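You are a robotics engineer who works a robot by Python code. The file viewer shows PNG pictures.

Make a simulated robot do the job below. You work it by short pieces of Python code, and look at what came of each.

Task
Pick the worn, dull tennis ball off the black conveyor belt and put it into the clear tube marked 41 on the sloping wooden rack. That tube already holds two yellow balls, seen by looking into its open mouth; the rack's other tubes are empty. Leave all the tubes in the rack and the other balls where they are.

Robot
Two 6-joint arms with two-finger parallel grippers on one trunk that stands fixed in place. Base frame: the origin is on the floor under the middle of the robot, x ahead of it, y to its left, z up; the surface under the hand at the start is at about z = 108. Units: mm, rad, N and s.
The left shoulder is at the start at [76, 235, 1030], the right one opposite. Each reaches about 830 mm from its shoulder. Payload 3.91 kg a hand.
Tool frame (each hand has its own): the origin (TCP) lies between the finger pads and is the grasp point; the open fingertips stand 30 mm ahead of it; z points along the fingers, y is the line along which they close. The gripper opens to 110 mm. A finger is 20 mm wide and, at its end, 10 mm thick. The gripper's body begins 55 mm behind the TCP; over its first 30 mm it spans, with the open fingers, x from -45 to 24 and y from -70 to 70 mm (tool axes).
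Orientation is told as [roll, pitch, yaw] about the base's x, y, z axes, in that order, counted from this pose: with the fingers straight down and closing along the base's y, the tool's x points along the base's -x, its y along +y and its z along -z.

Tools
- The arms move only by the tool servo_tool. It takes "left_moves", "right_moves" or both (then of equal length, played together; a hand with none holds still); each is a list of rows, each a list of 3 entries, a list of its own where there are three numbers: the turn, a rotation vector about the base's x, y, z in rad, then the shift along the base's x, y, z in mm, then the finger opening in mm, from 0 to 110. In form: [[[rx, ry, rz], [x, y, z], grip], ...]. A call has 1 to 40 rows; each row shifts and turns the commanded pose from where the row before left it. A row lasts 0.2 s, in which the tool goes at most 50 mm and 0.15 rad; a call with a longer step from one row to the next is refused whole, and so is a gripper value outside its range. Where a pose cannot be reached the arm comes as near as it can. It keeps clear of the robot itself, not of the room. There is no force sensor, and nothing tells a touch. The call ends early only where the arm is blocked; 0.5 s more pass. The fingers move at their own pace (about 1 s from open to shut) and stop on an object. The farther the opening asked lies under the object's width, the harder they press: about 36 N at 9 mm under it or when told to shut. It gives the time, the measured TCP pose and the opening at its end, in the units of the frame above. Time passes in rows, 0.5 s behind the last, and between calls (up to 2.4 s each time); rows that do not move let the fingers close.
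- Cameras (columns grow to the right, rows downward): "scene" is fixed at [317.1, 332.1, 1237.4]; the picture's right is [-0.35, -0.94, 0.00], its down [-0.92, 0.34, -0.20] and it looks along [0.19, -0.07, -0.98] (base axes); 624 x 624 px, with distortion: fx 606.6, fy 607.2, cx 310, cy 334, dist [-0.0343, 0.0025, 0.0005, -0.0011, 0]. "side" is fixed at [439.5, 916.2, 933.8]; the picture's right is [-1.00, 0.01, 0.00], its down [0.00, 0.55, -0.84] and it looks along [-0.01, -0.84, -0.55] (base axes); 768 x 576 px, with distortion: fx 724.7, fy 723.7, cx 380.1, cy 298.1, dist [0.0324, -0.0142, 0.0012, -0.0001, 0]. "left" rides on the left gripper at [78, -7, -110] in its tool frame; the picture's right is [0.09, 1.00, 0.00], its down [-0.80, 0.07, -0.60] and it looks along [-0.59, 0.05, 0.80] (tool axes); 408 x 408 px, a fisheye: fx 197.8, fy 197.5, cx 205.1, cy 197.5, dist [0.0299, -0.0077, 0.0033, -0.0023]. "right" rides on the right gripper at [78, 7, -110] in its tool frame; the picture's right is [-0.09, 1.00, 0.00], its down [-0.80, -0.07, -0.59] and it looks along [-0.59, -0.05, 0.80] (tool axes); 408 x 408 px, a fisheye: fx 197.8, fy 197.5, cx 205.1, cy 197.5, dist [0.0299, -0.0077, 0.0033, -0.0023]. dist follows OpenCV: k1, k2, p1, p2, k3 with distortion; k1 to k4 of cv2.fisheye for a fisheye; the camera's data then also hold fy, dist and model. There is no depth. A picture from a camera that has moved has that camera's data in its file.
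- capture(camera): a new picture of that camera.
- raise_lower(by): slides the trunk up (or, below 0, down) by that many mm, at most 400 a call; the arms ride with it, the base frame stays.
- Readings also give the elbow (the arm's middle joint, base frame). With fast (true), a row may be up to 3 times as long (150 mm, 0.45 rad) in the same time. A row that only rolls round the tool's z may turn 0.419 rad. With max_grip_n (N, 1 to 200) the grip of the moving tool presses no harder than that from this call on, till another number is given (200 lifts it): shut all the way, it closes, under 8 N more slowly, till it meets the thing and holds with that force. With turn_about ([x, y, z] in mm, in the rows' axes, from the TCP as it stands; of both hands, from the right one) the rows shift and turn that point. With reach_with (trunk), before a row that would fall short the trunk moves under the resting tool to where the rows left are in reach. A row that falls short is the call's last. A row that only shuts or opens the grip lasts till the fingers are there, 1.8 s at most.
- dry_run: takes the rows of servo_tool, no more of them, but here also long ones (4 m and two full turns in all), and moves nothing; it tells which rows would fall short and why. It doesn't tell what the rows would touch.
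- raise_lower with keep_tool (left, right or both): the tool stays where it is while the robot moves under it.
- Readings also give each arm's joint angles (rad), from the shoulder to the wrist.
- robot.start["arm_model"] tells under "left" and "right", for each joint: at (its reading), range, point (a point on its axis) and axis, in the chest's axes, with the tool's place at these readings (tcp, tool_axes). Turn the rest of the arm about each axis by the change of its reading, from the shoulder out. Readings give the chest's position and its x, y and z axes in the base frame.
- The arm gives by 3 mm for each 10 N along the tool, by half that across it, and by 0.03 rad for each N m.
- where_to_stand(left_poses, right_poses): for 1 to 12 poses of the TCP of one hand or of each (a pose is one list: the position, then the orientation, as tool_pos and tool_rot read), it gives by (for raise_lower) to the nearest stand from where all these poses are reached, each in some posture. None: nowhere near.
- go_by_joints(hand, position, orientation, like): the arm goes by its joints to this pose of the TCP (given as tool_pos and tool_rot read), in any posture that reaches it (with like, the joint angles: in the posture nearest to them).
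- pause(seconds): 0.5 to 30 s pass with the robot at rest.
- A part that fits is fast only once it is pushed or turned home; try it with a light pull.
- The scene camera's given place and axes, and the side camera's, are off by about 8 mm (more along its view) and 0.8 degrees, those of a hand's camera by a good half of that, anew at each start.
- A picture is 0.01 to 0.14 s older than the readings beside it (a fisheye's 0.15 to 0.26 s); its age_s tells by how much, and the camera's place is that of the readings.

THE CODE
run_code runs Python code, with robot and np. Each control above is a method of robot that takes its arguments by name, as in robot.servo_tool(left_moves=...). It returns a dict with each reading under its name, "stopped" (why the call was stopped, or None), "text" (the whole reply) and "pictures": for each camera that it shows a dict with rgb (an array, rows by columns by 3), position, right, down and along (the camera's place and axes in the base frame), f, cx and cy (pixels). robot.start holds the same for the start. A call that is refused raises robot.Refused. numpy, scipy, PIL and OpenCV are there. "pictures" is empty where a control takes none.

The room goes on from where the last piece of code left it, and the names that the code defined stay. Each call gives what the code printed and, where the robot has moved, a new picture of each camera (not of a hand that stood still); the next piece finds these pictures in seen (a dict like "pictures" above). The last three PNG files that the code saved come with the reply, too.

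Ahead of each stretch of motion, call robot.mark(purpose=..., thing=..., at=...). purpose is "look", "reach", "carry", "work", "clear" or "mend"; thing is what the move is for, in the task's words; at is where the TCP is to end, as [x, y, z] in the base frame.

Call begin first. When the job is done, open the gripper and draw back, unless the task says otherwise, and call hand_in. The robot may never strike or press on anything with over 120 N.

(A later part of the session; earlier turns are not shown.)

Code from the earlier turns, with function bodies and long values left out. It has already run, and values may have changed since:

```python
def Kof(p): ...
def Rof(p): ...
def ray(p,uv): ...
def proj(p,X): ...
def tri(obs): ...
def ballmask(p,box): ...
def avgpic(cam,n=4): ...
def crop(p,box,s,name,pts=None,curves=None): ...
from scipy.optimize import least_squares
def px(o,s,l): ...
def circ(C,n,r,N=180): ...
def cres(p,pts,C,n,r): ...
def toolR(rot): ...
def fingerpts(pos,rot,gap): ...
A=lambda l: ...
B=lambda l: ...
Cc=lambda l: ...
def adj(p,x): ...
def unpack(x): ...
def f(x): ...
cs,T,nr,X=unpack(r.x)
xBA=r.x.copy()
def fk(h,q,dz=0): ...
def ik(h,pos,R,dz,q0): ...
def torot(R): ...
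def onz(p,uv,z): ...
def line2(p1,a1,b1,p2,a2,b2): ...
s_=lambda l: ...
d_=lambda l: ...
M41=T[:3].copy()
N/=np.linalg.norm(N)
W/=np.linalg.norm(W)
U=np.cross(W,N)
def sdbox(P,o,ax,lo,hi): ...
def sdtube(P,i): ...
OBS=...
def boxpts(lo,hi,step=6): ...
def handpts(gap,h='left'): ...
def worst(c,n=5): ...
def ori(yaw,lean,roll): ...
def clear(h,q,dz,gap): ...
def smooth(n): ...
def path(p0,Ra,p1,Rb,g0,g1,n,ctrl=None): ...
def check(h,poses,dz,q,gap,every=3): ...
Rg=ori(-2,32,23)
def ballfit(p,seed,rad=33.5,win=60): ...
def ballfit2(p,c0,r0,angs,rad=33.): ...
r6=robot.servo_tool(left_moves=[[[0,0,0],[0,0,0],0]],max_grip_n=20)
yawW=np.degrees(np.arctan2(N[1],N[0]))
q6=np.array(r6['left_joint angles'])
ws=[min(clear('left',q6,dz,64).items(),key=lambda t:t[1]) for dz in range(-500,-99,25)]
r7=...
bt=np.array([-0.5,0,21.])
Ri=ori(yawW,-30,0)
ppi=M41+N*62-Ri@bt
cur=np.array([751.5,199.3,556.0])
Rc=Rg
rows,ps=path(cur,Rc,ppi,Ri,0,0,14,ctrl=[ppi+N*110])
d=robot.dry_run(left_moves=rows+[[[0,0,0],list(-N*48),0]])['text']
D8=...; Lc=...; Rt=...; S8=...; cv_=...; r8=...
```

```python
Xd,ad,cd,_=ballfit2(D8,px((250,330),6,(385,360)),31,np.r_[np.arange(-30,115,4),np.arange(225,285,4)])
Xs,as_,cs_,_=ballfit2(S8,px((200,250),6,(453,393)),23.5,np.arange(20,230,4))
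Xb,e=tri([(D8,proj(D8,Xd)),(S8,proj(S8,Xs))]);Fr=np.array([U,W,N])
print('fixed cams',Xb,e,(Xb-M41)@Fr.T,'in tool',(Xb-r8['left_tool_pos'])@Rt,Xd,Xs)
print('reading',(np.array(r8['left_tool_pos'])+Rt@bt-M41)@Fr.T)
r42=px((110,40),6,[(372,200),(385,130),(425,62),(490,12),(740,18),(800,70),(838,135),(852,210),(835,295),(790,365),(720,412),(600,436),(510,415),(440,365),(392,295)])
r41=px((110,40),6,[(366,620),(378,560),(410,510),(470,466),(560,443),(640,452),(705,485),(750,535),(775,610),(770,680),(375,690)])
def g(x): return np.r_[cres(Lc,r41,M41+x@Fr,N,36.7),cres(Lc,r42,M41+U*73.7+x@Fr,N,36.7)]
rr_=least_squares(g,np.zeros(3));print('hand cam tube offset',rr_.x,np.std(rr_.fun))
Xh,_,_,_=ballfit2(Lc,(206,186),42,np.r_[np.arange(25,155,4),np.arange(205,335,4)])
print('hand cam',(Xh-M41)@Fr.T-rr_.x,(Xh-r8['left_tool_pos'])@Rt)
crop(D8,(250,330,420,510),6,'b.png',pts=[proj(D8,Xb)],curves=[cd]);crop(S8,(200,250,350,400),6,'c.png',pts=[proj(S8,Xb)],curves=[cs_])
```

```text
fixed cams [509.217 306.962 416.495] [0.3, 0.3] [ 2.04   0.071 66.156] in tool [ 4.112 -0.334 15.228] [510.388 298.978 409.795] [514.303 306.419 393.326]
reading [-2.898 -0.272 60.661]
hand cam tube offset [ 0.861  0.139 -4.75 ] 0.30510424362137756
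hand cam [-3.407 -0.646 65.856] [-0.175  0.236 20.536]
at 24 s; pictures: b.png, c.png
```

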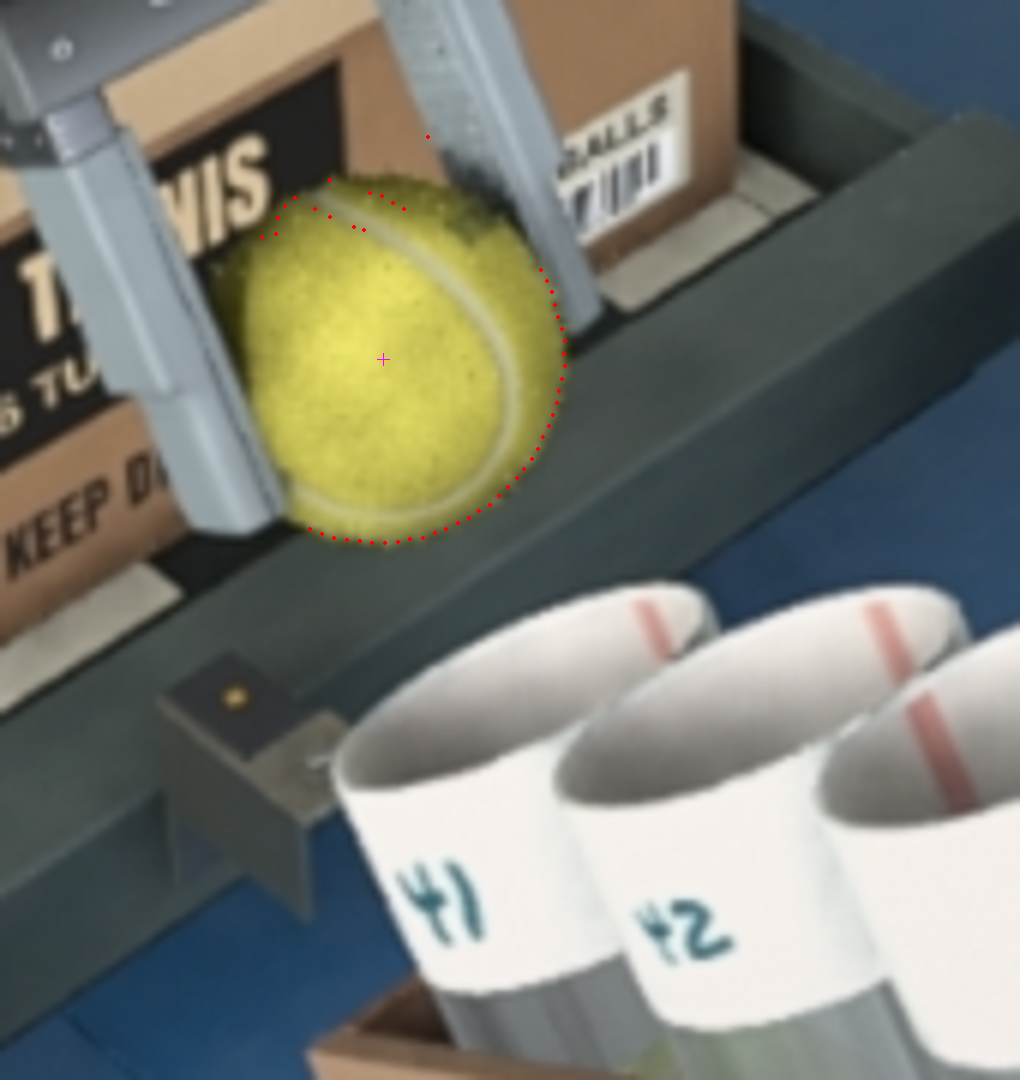

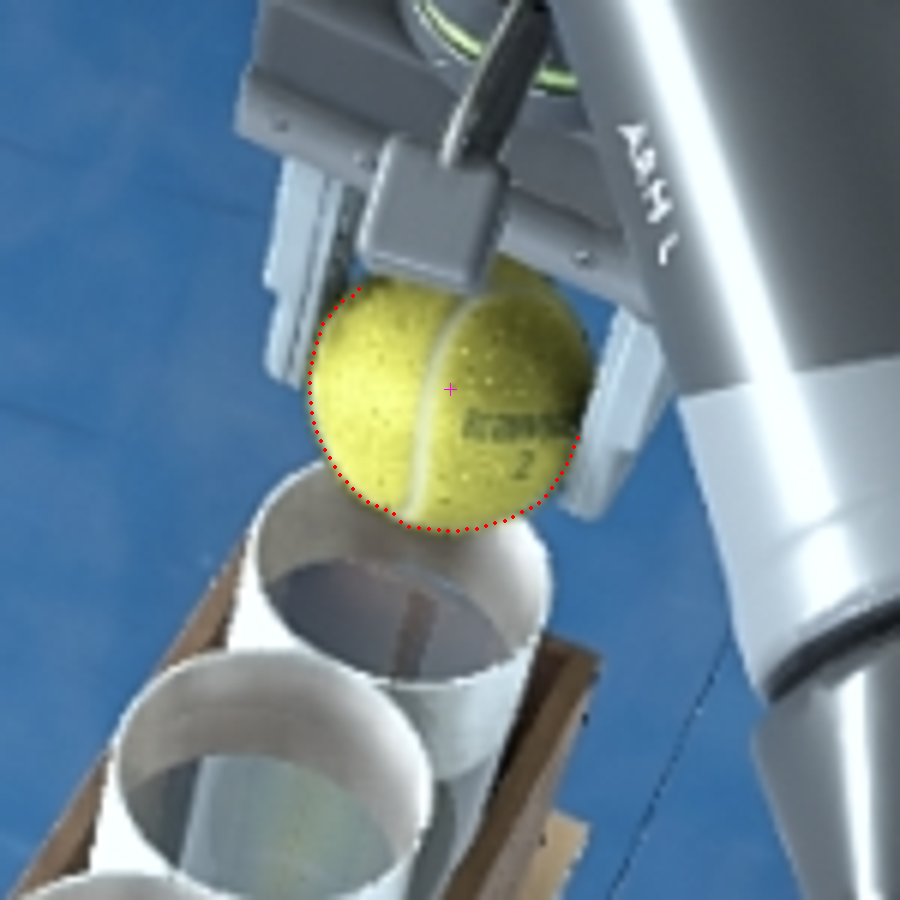

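```python
dv=-N*50+U*1.0
rows,ps=path(ppi,Ri,ppi+dv,Ri,0,0,5)
robot.mark(purpose='carry',thing='worn tennis ball into tube 41',at=[float(v) for v in ppi+dv])
r9=robot.servo_tool(left_moves=rows+[[[0,0,0],[0,0,0],0]]);print(r9['text'])
Rt=toolR(r9['left_tool_rot']);F9=fingerpts(r9['left_tool_pos'],r9['left_tool_rot'],r9['left_finger_gap'])
print('reading',(np.array(r9['left_tool_pos'])+Rt@bt-M41)@Fr.T)
Lc=adj(avgpic('left',3),xBA[18:24]);D9=dict(cs['D'],rgb=avgpic('side',3)['rgb']);S9=dict(cs['S'],rgb=avgpic('scene',3)['rgb'])
crop(Lc,(110,60,300,250),5,'a.png')
crop(D9,(270,370,410,510),7,'b.png',curves=[proj(D9,cv_[0])]);crop(S9,(215,280,325,400),8,'c.png',curves=[proj(S9,cv_[0])])
```

```text
clock: 25.8
left_tool_pos: [497.1, 319.1, 388.7]
left_tool_rot: [0.0, 0.523, -0.795]
left_finger_gap: 64.2
left_joint angles: [0.543, 0.115, 0.0, 0.787, -0.215, -1.703, -0.737]
left_elbow: [285.4, 255.9, 644.0]
right_tool_pos: [568.8, -431.7, 640.9]
right_tool_rot: [-0.003, -0.486, -0.343]
right_finger_gap: 110.1
right_joint angles: [0.375, 0.661, 0.0, 1.731, 0.473, -1.63, 0.485]
right_elbow: [221.8, -440.7, 684.4]
left joints allow a turn about the tool's z of: [2.269, -3.665]
trunk travel left (down, up): [-425.0, 515.0]
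chest position: [4.0, -1.0, 933.3]
chest axes: [[1.0, 0.0, -0.0041], [0.0, 1.0, 0.0008], [0.0041, -0.0008, 1.0]]
reading [-0.751  0.139 12.58 ]
at 26 s; pictures: scene, left, side, a.png, b.png, c.png
```

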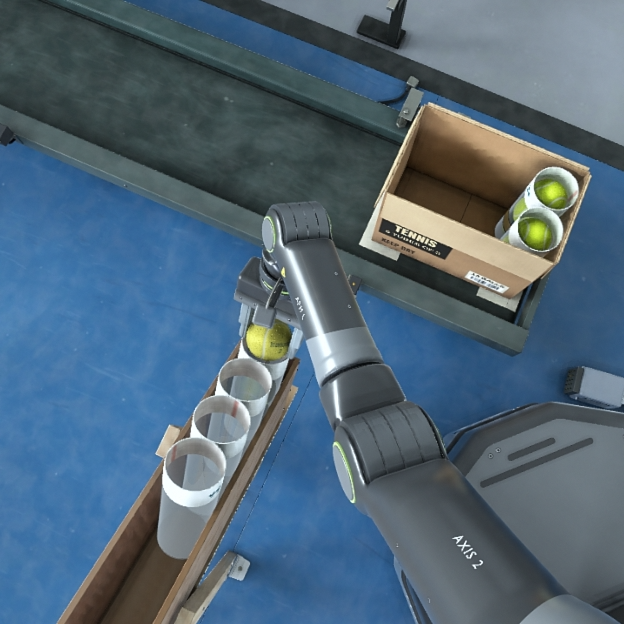

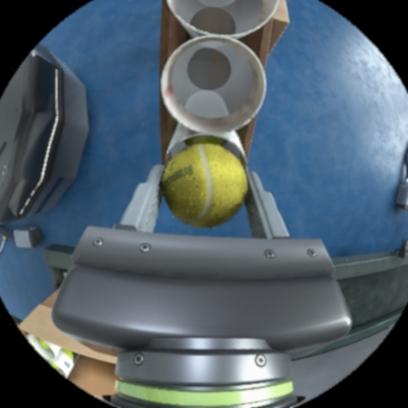

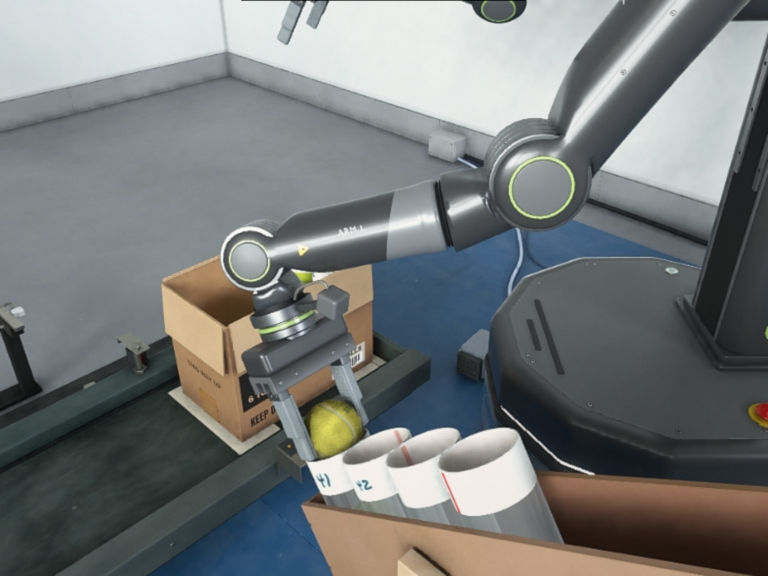

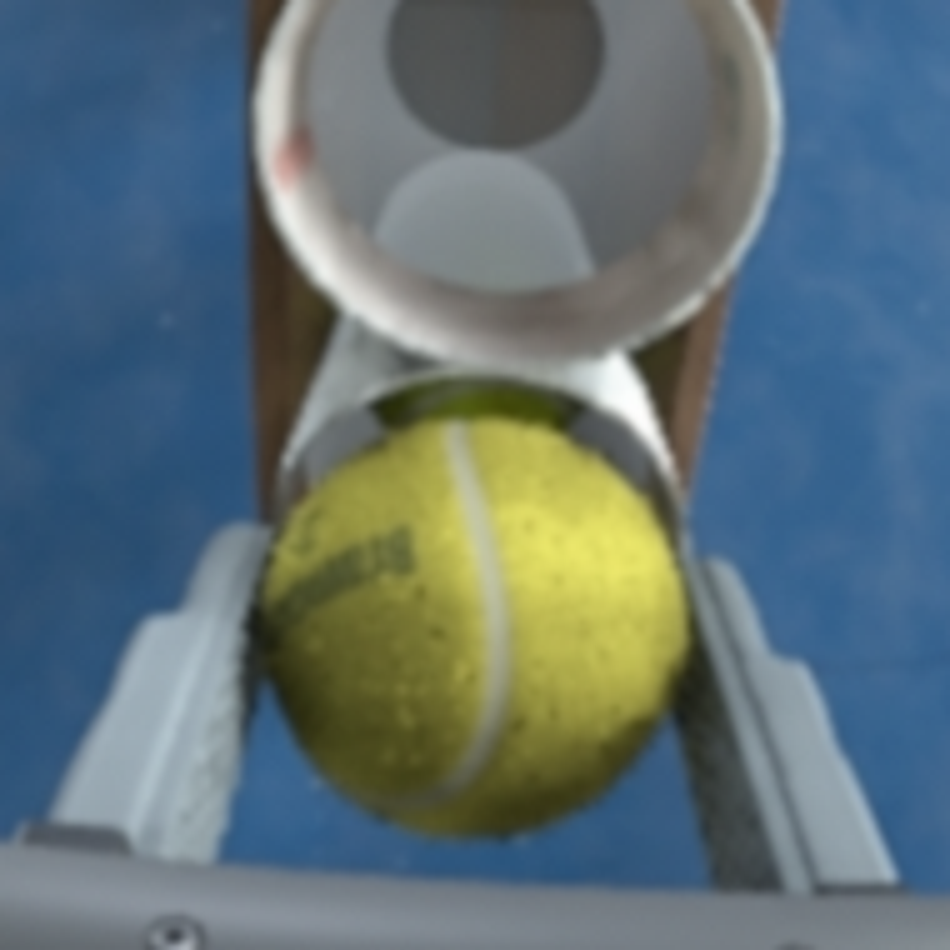

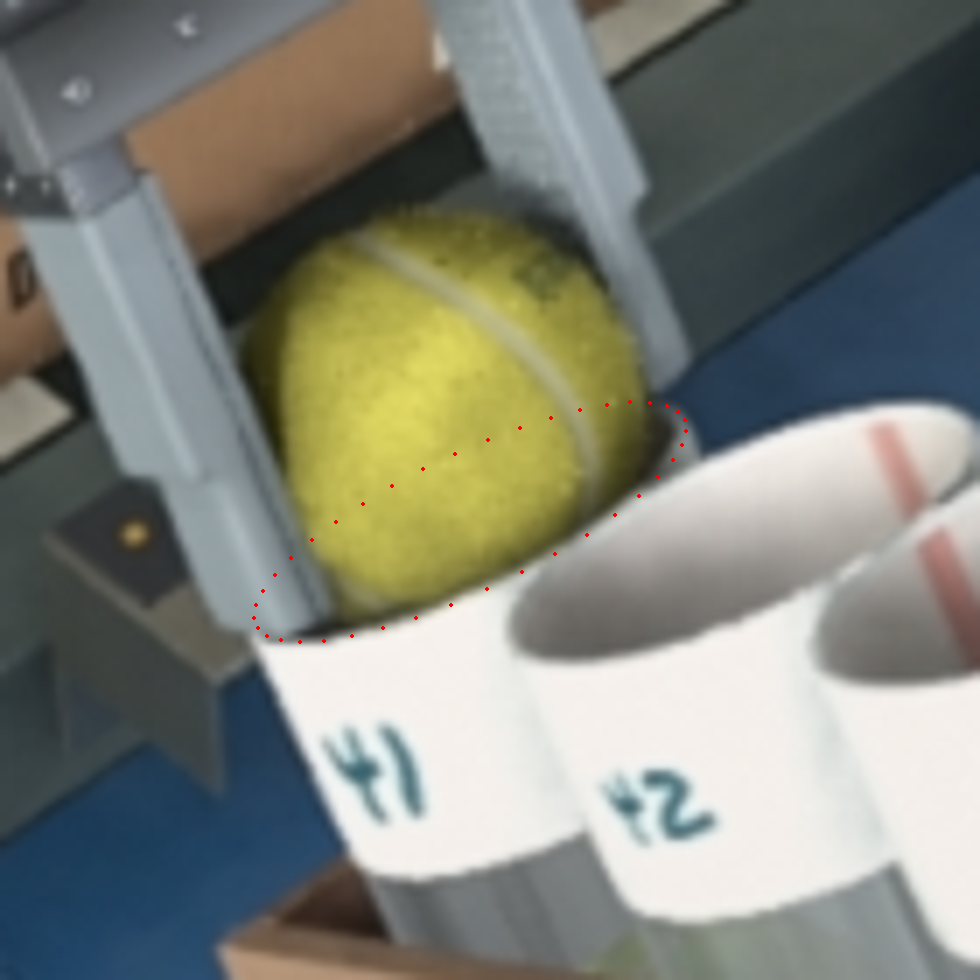

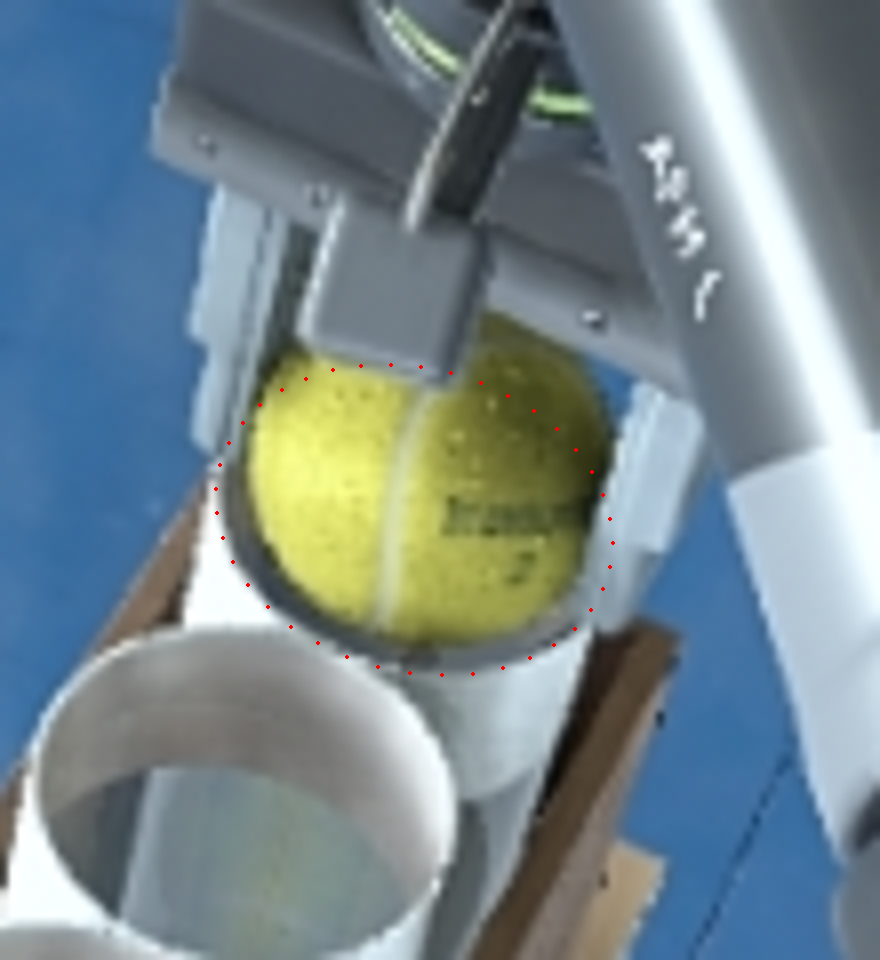

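```python
robot.mark(purpose='clear',thing='worn tennis ball in tube 41',at=[float(v) for v in ppi+dv])
r10=robot.servo_tool(left_moves=[[[0,0,0],[0,0,0],84]]*3);print(r10['text'])
Lc=adj(avgpic('left',3),xBA[18:24]);D9=dict(cs['D'],rgb=avgpic('side',3)['rgb']);S9=dict(cs['S'],rgb=avgpic('scene',3)['rgb'])
crop(Lc,(110,60,300,250),5,'a.png')
crop(D9,(270,390,430,550),6,'b.png',curves=[proj(D9,cv_[0])]);crop(S9,(205,290,325,420),8,'c.png',curves=[proj(S9,cv_[0])])
```

```text
clock: 26.9
left_tool_pos: [497.1, 319.0, 389.0]
left_tool_rot: [-0.001, 0.524, -0.793]
left_finger_gap: 84.3
left_joint angles: [0.545, 0.115, 0.0, 0.785, -0.216, -1.705, -0.737]
left_elbow: [288.8, 257.6, 642.6]
right_tool_pos: [568.8, -431.6, 640.8]
right_tool_rot: [-0.003, -0.486, -0.343]
right_finger_gap: 110.1
right_joint angles: [0.375, 0.661, 0.0, 1.731, 0.473, -1.63, 0.485]
right_elbow: [221.8, -440.7, 684.4]
left joints allow a turn about the tool's z of: [2.269, -3.665]
trunk travel left (down, up): [-425.0, 515.0]
chest position: [4.0, -1.1, 933.3]
chest axes: [[1.0, 0.0, -0.0041], [0.0, 1.0, 0.0009], [0.0041, -0.0009, 1.0]]
at 27 s; pictures: scene, left, side, a.png, b.png, c.png
```

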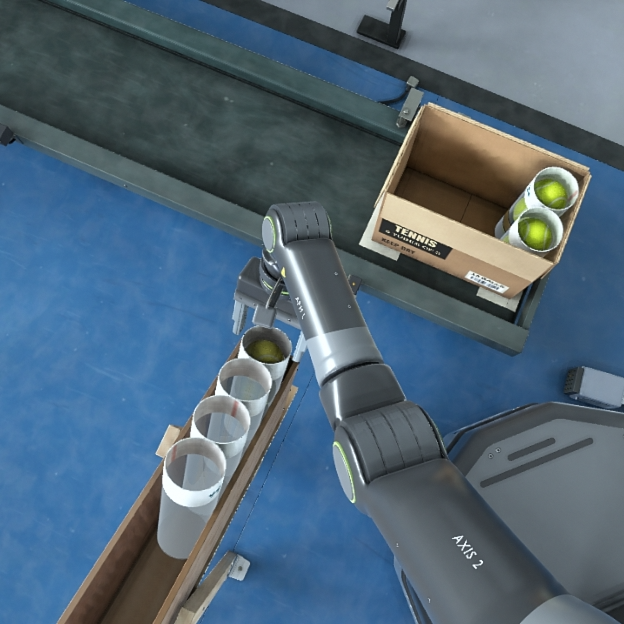

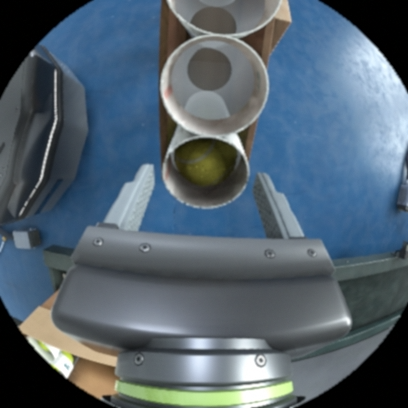

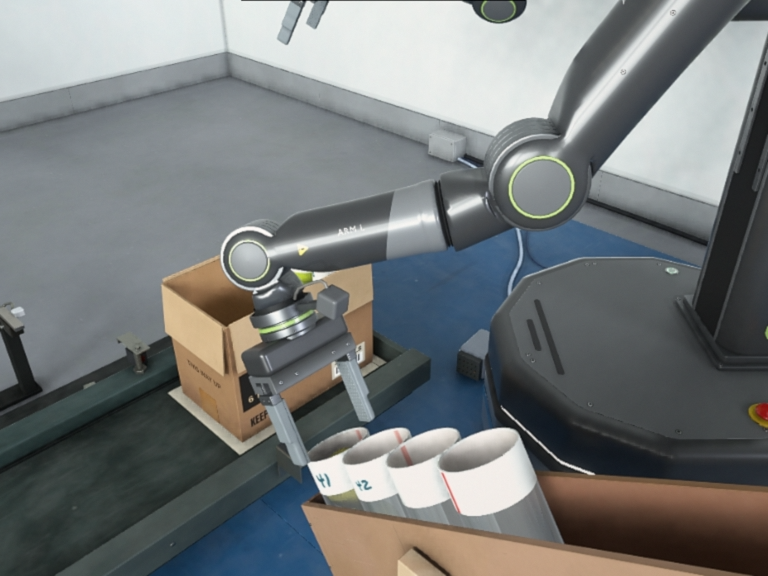

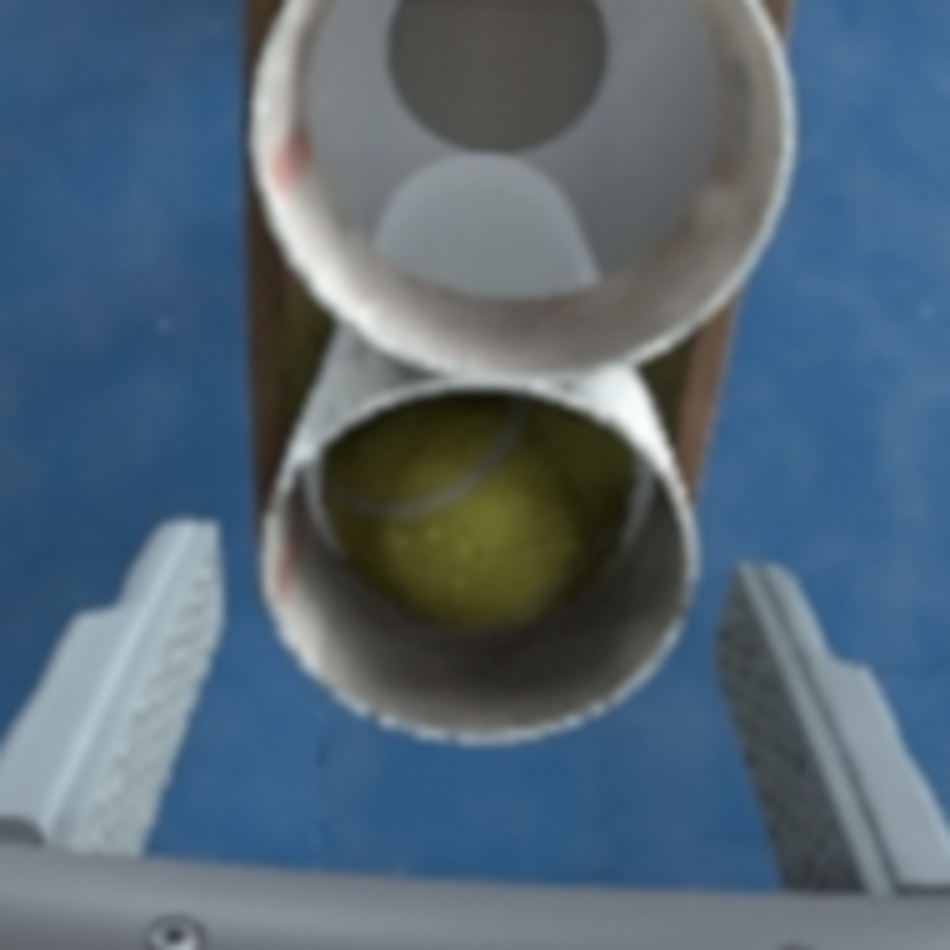

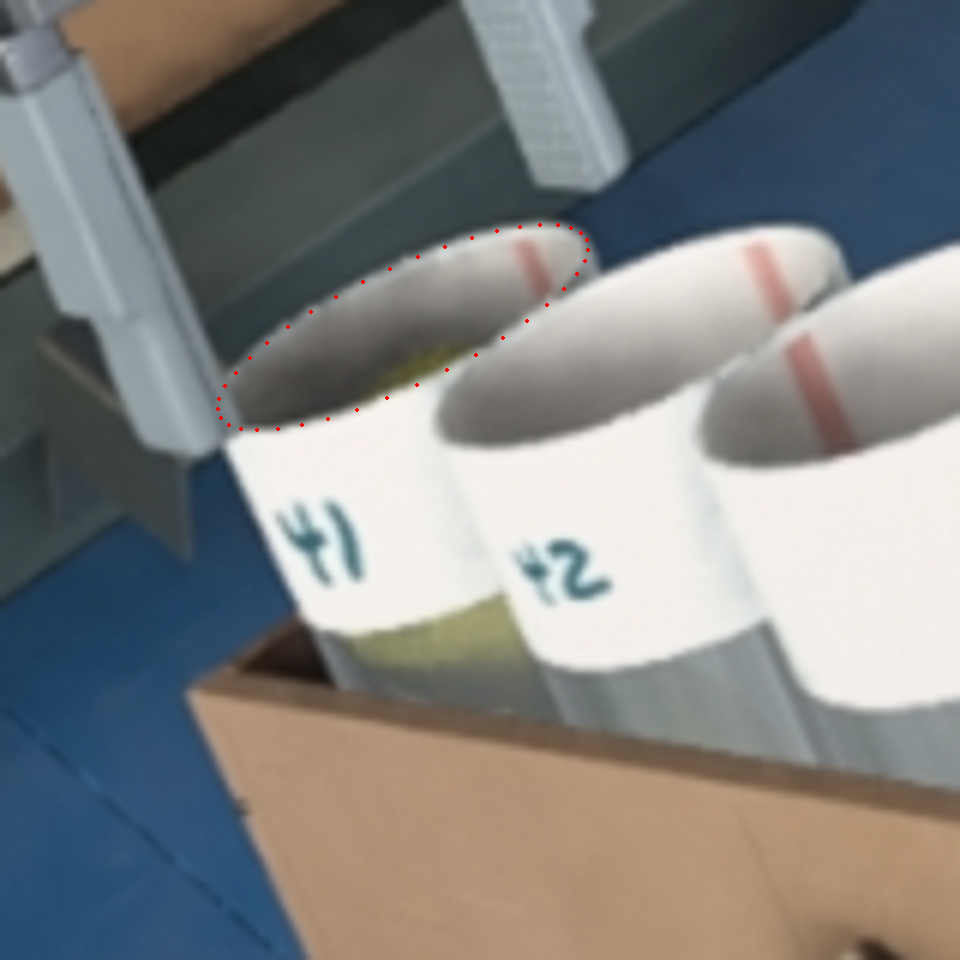

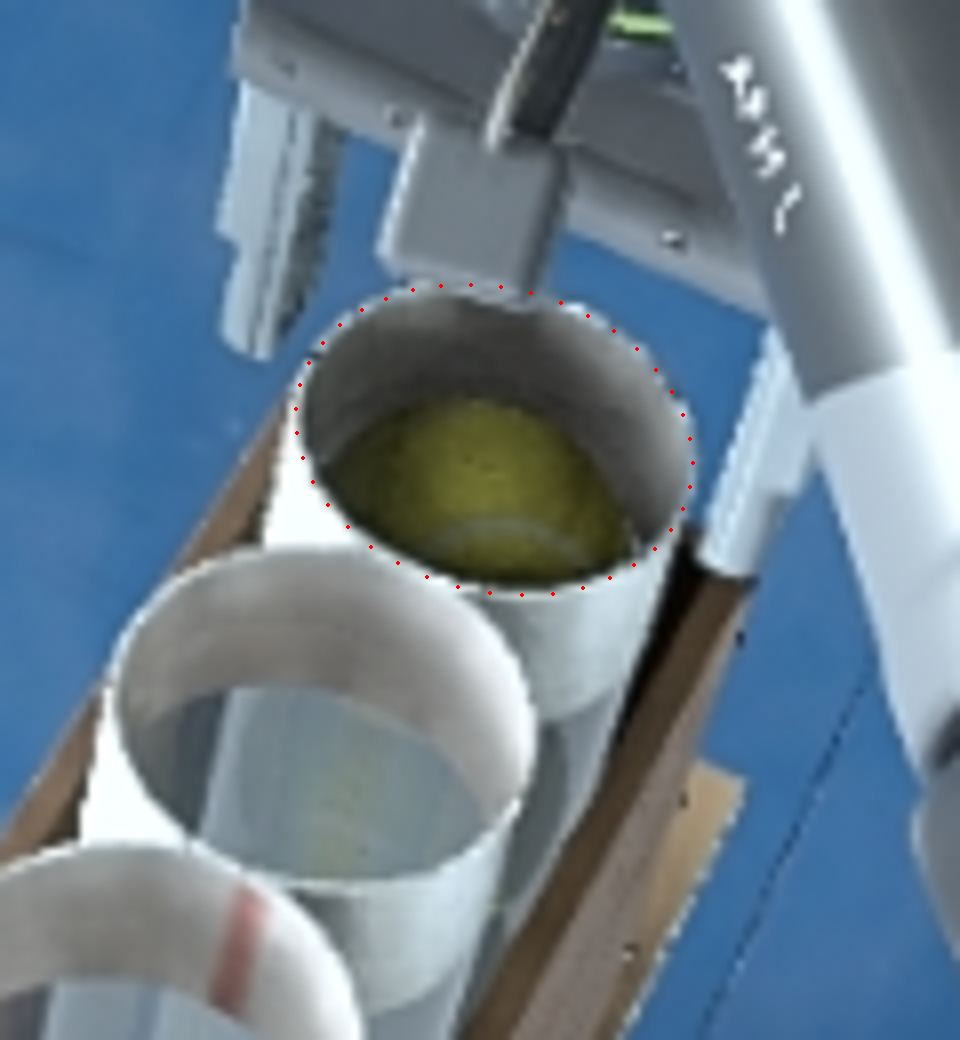

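```python
p0=ppi+dv;p1=p0+N*150;Rb=ori(yawW,-18,0)
rows,ps=path(p0,Ri,p1,Rb,110,110,7)
check('left',ps,-100,np.array(r10['left_joint angles']),110,1)
d=robot.dry_run(left_moves=rows)['text'];print(d)
if d.startswith('every row'):
    robot.mark(purpose='clear',thing='tube 41',at=[float(v) for v in p1])
    r11=robot.servo_tool(left_moves=rows);print(r11['text'])
    Lc=adj(avgpic('left',3),xBA[18:24]);D9=dict(cs['D'],rgb=avgpic('side',3)['rgb']);S9=dict(cs['S'],rgb=avgpic('scene',3)['rgb'])
    crop(Lc,(130,30,290,190),6,'a.png')
    crop(D9,(270,390,560,560),4,'b.png',curves=[proj(D9,cv_[0])]);crop(S9,(150,300,325,520),5,'c.png',curves=[proj(S9,c) for c in cv_])
```

```text
left 0 [496. 320. 389.] 0.0 [ 0.55  0.12  0.    0.79 -0.21 -1.71 -0.74] [286. 260. 644.] fing/tubes:18 fing/rack:51 body/tubes:86
left 1 [500. 316. 399.] 0.0 [ 0.55  0.12  0.    0.83 -0.21 -1.74 -0.74] [285. 259. 643.] fing/tubes:22 fing/rack:62 body/tubes:97
left 2 [510. 306. 419.] 0.0 [ 0.55  0.11  0.    0.92 -0.19 -1.8  -0.75] [286. 258. 643.] fing/tubes:42 fing/rack:87 body/tubes:121
left 3 [520. 296. 441.] 0.0 [ 0.56  0.11  0.    0.99 -0.17 -1.85 -0.76] [288. 257. 645.] fing/tubes:66 fing/rack:112 body/tubes:146
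left 4 [530. 286. 463.] 0.0 [ 0.57  0.11  0.    1.05 -0.14 -1.9  -0.76] [292. 255. 648.] fing/tubes:91 fing/rack:138 body/tubes:171
left 5 [540. 276. 484.] 0.0 [ 0.59  0.1   0.    1.1  -0.12 -1.95 -0.76] [298. 253. 652.] fing/tubes:117 fing/rack:163 upper/tubes:194
left 6 [550. 266. 505.] 0.0 [ 0.61  0.1   0.    1.14 -0.1  -1.98 -0.75] [305. 251. 657.] fing/tubes:141 fing/rack:188 upper/tubes:199
left 7 [554. 262. 514.] 0.0 [ 0.63  0.1   0.    1.15 -0.08 -2.   -0.75] [308. 250. 659.] fing/tubes:152 fing/rack:199 upper/tubes:201
every row is in reach
clock: 29.1
left_tool_pos: [555.2, 260.9, 513.7]
left_tool_rot: [-0.001, 0.322, -0.797]
left_finger_gap: 109.9
left_joint angles: [0.62, 0.096, 0.0, 1.155, -0.091, -1.995, -0.749]
left_elbow: [305.7, 247.4, 659.1]
right_tool_pos: [568.8, -431.7, 640.8]
right_tool_rot: [-0.003, -0.486, -0.343]
right_finger_gap: 110.1
right_joint angles: [0.375, 0.661, 0.0, 1.731, 0.473, -1.63, 0.485]
right_elbow: [223.2, -443.1, 684.6]
left joints allow a turn about the tool's z of: [2.269, -3.665]
trunk travel left (down, up): [-425.0, 515.0]
chest position: [4.1, -1.2, 933.3]
chest axes: [[1.0, 0.0, -0.0042], [0.0, 1.0, 0.001], [0.0042, -0.001, 1.0]]
at 29 s; pictures: scene, left, side, a.png, b.png, c.png
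```

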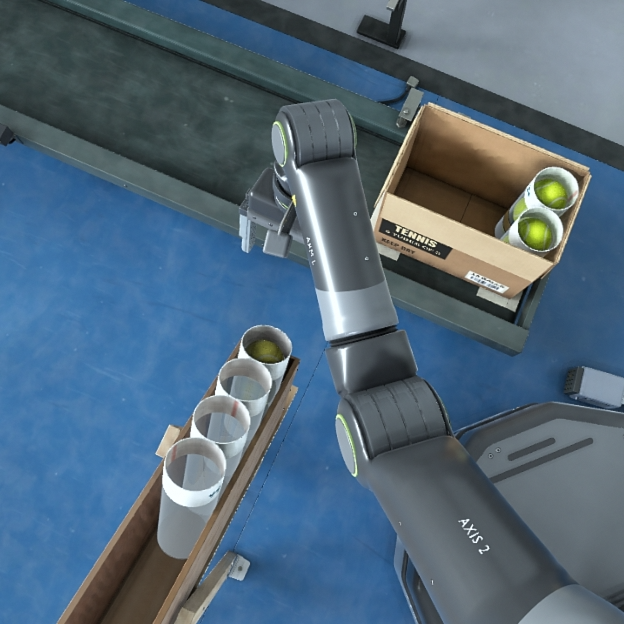

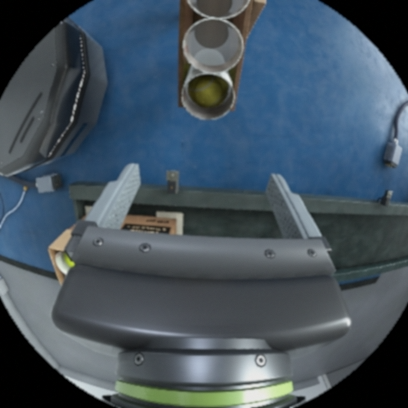

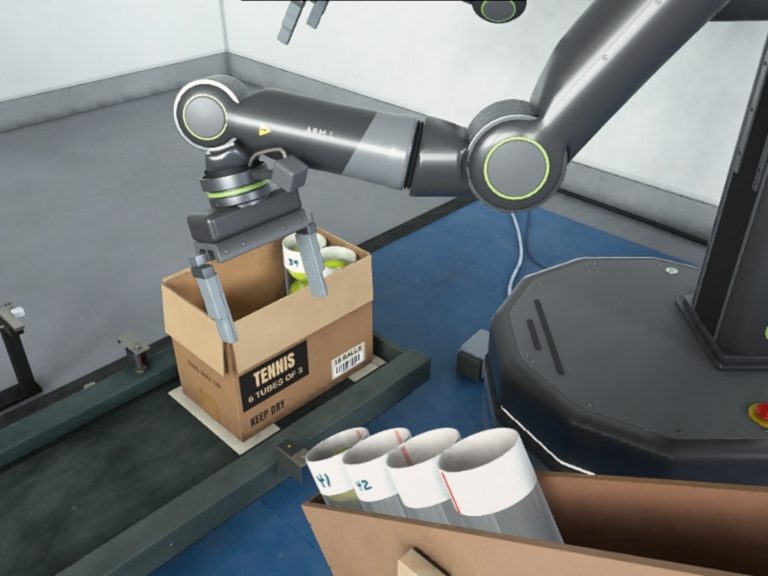

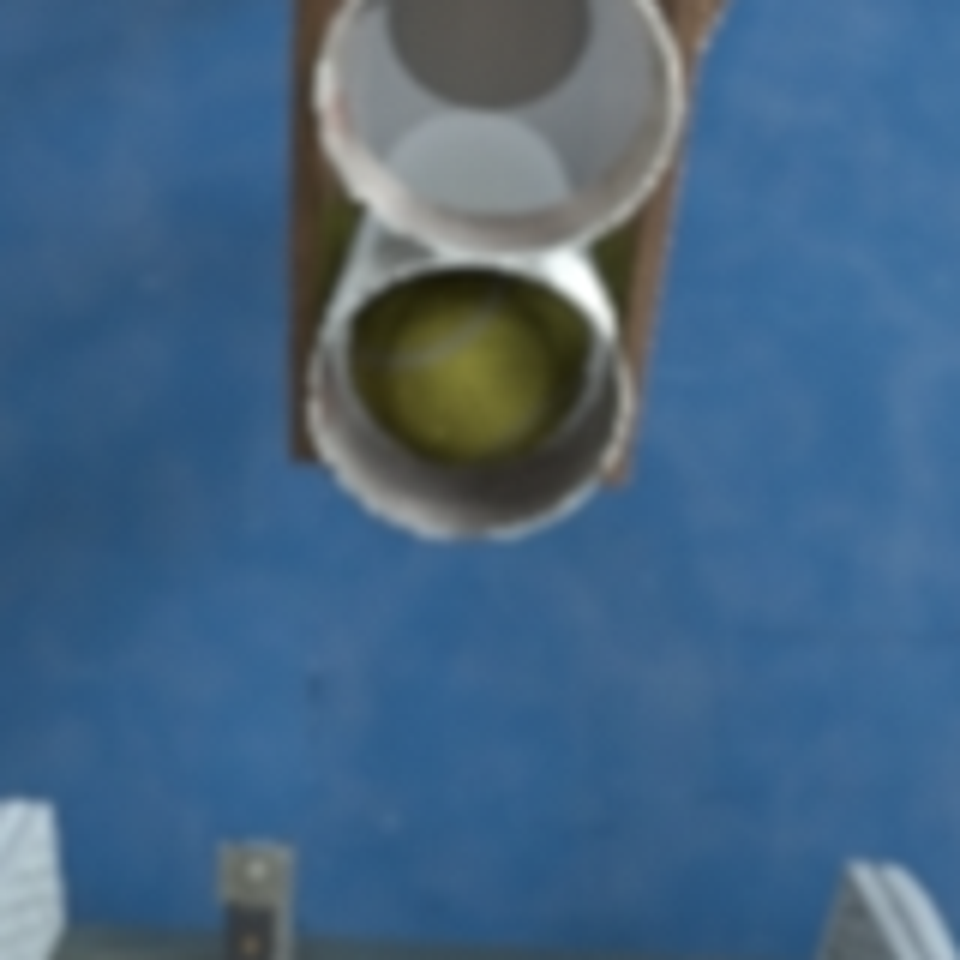

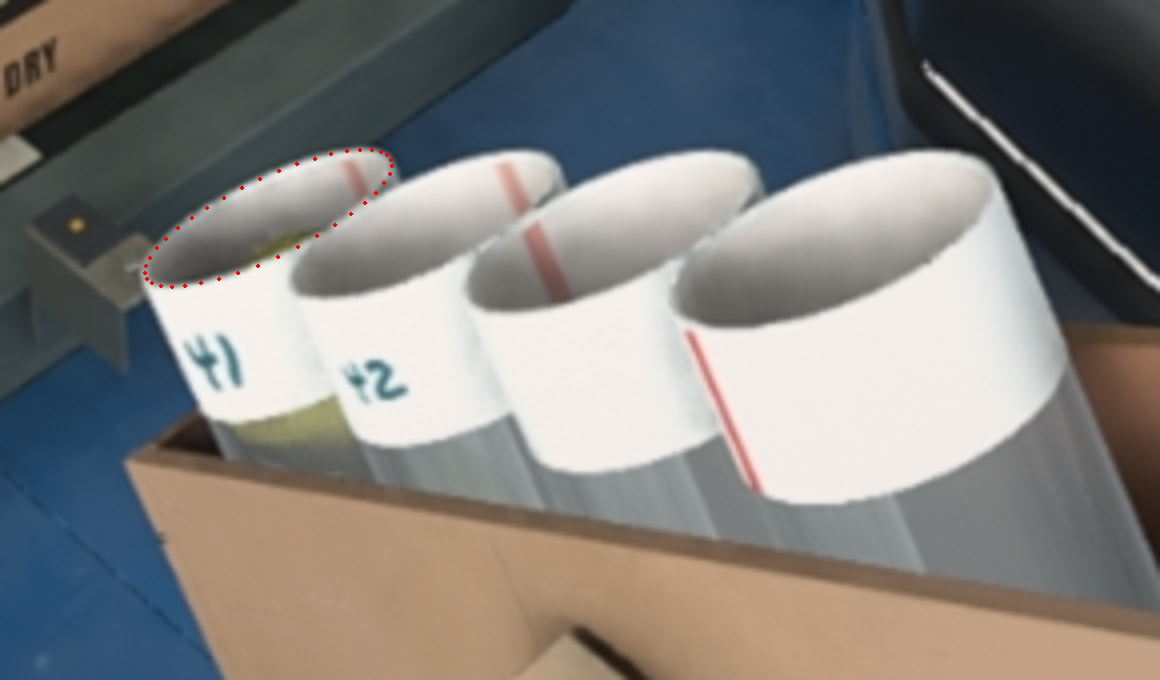

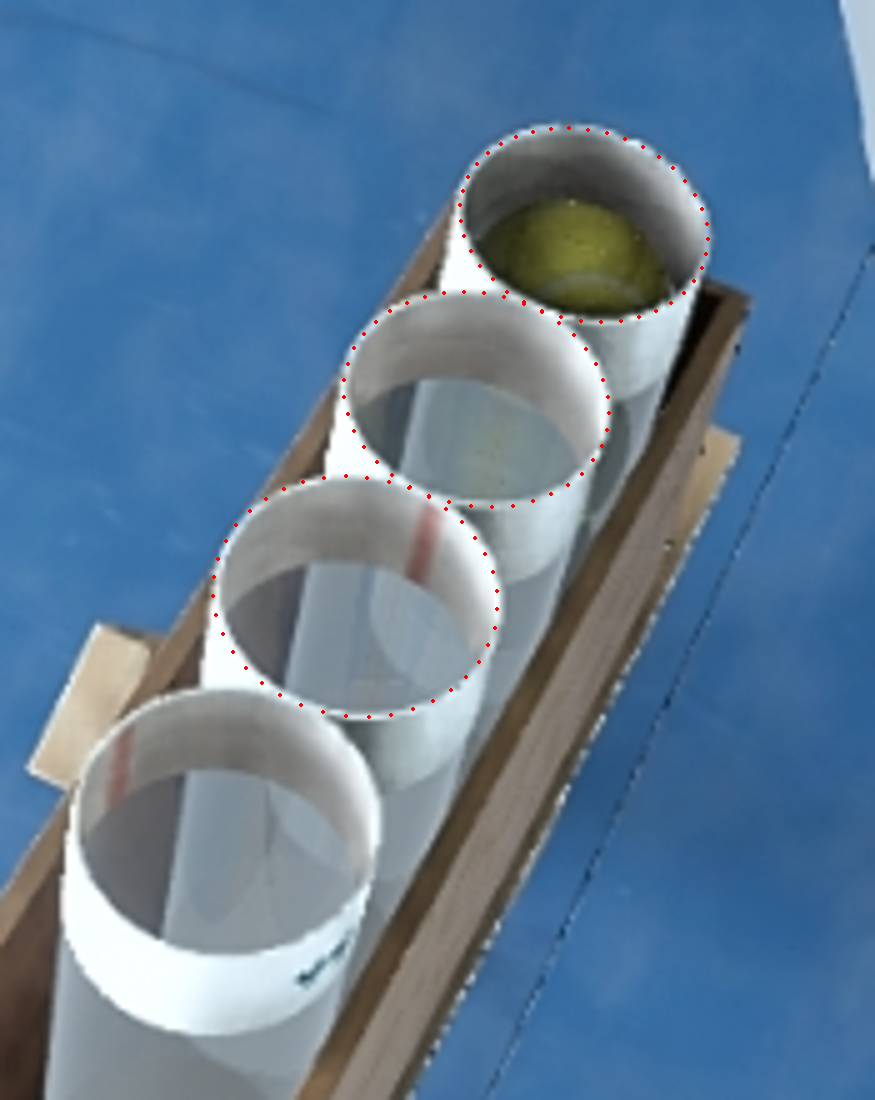

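Request:
hand_in()

```text
Handed in.
```

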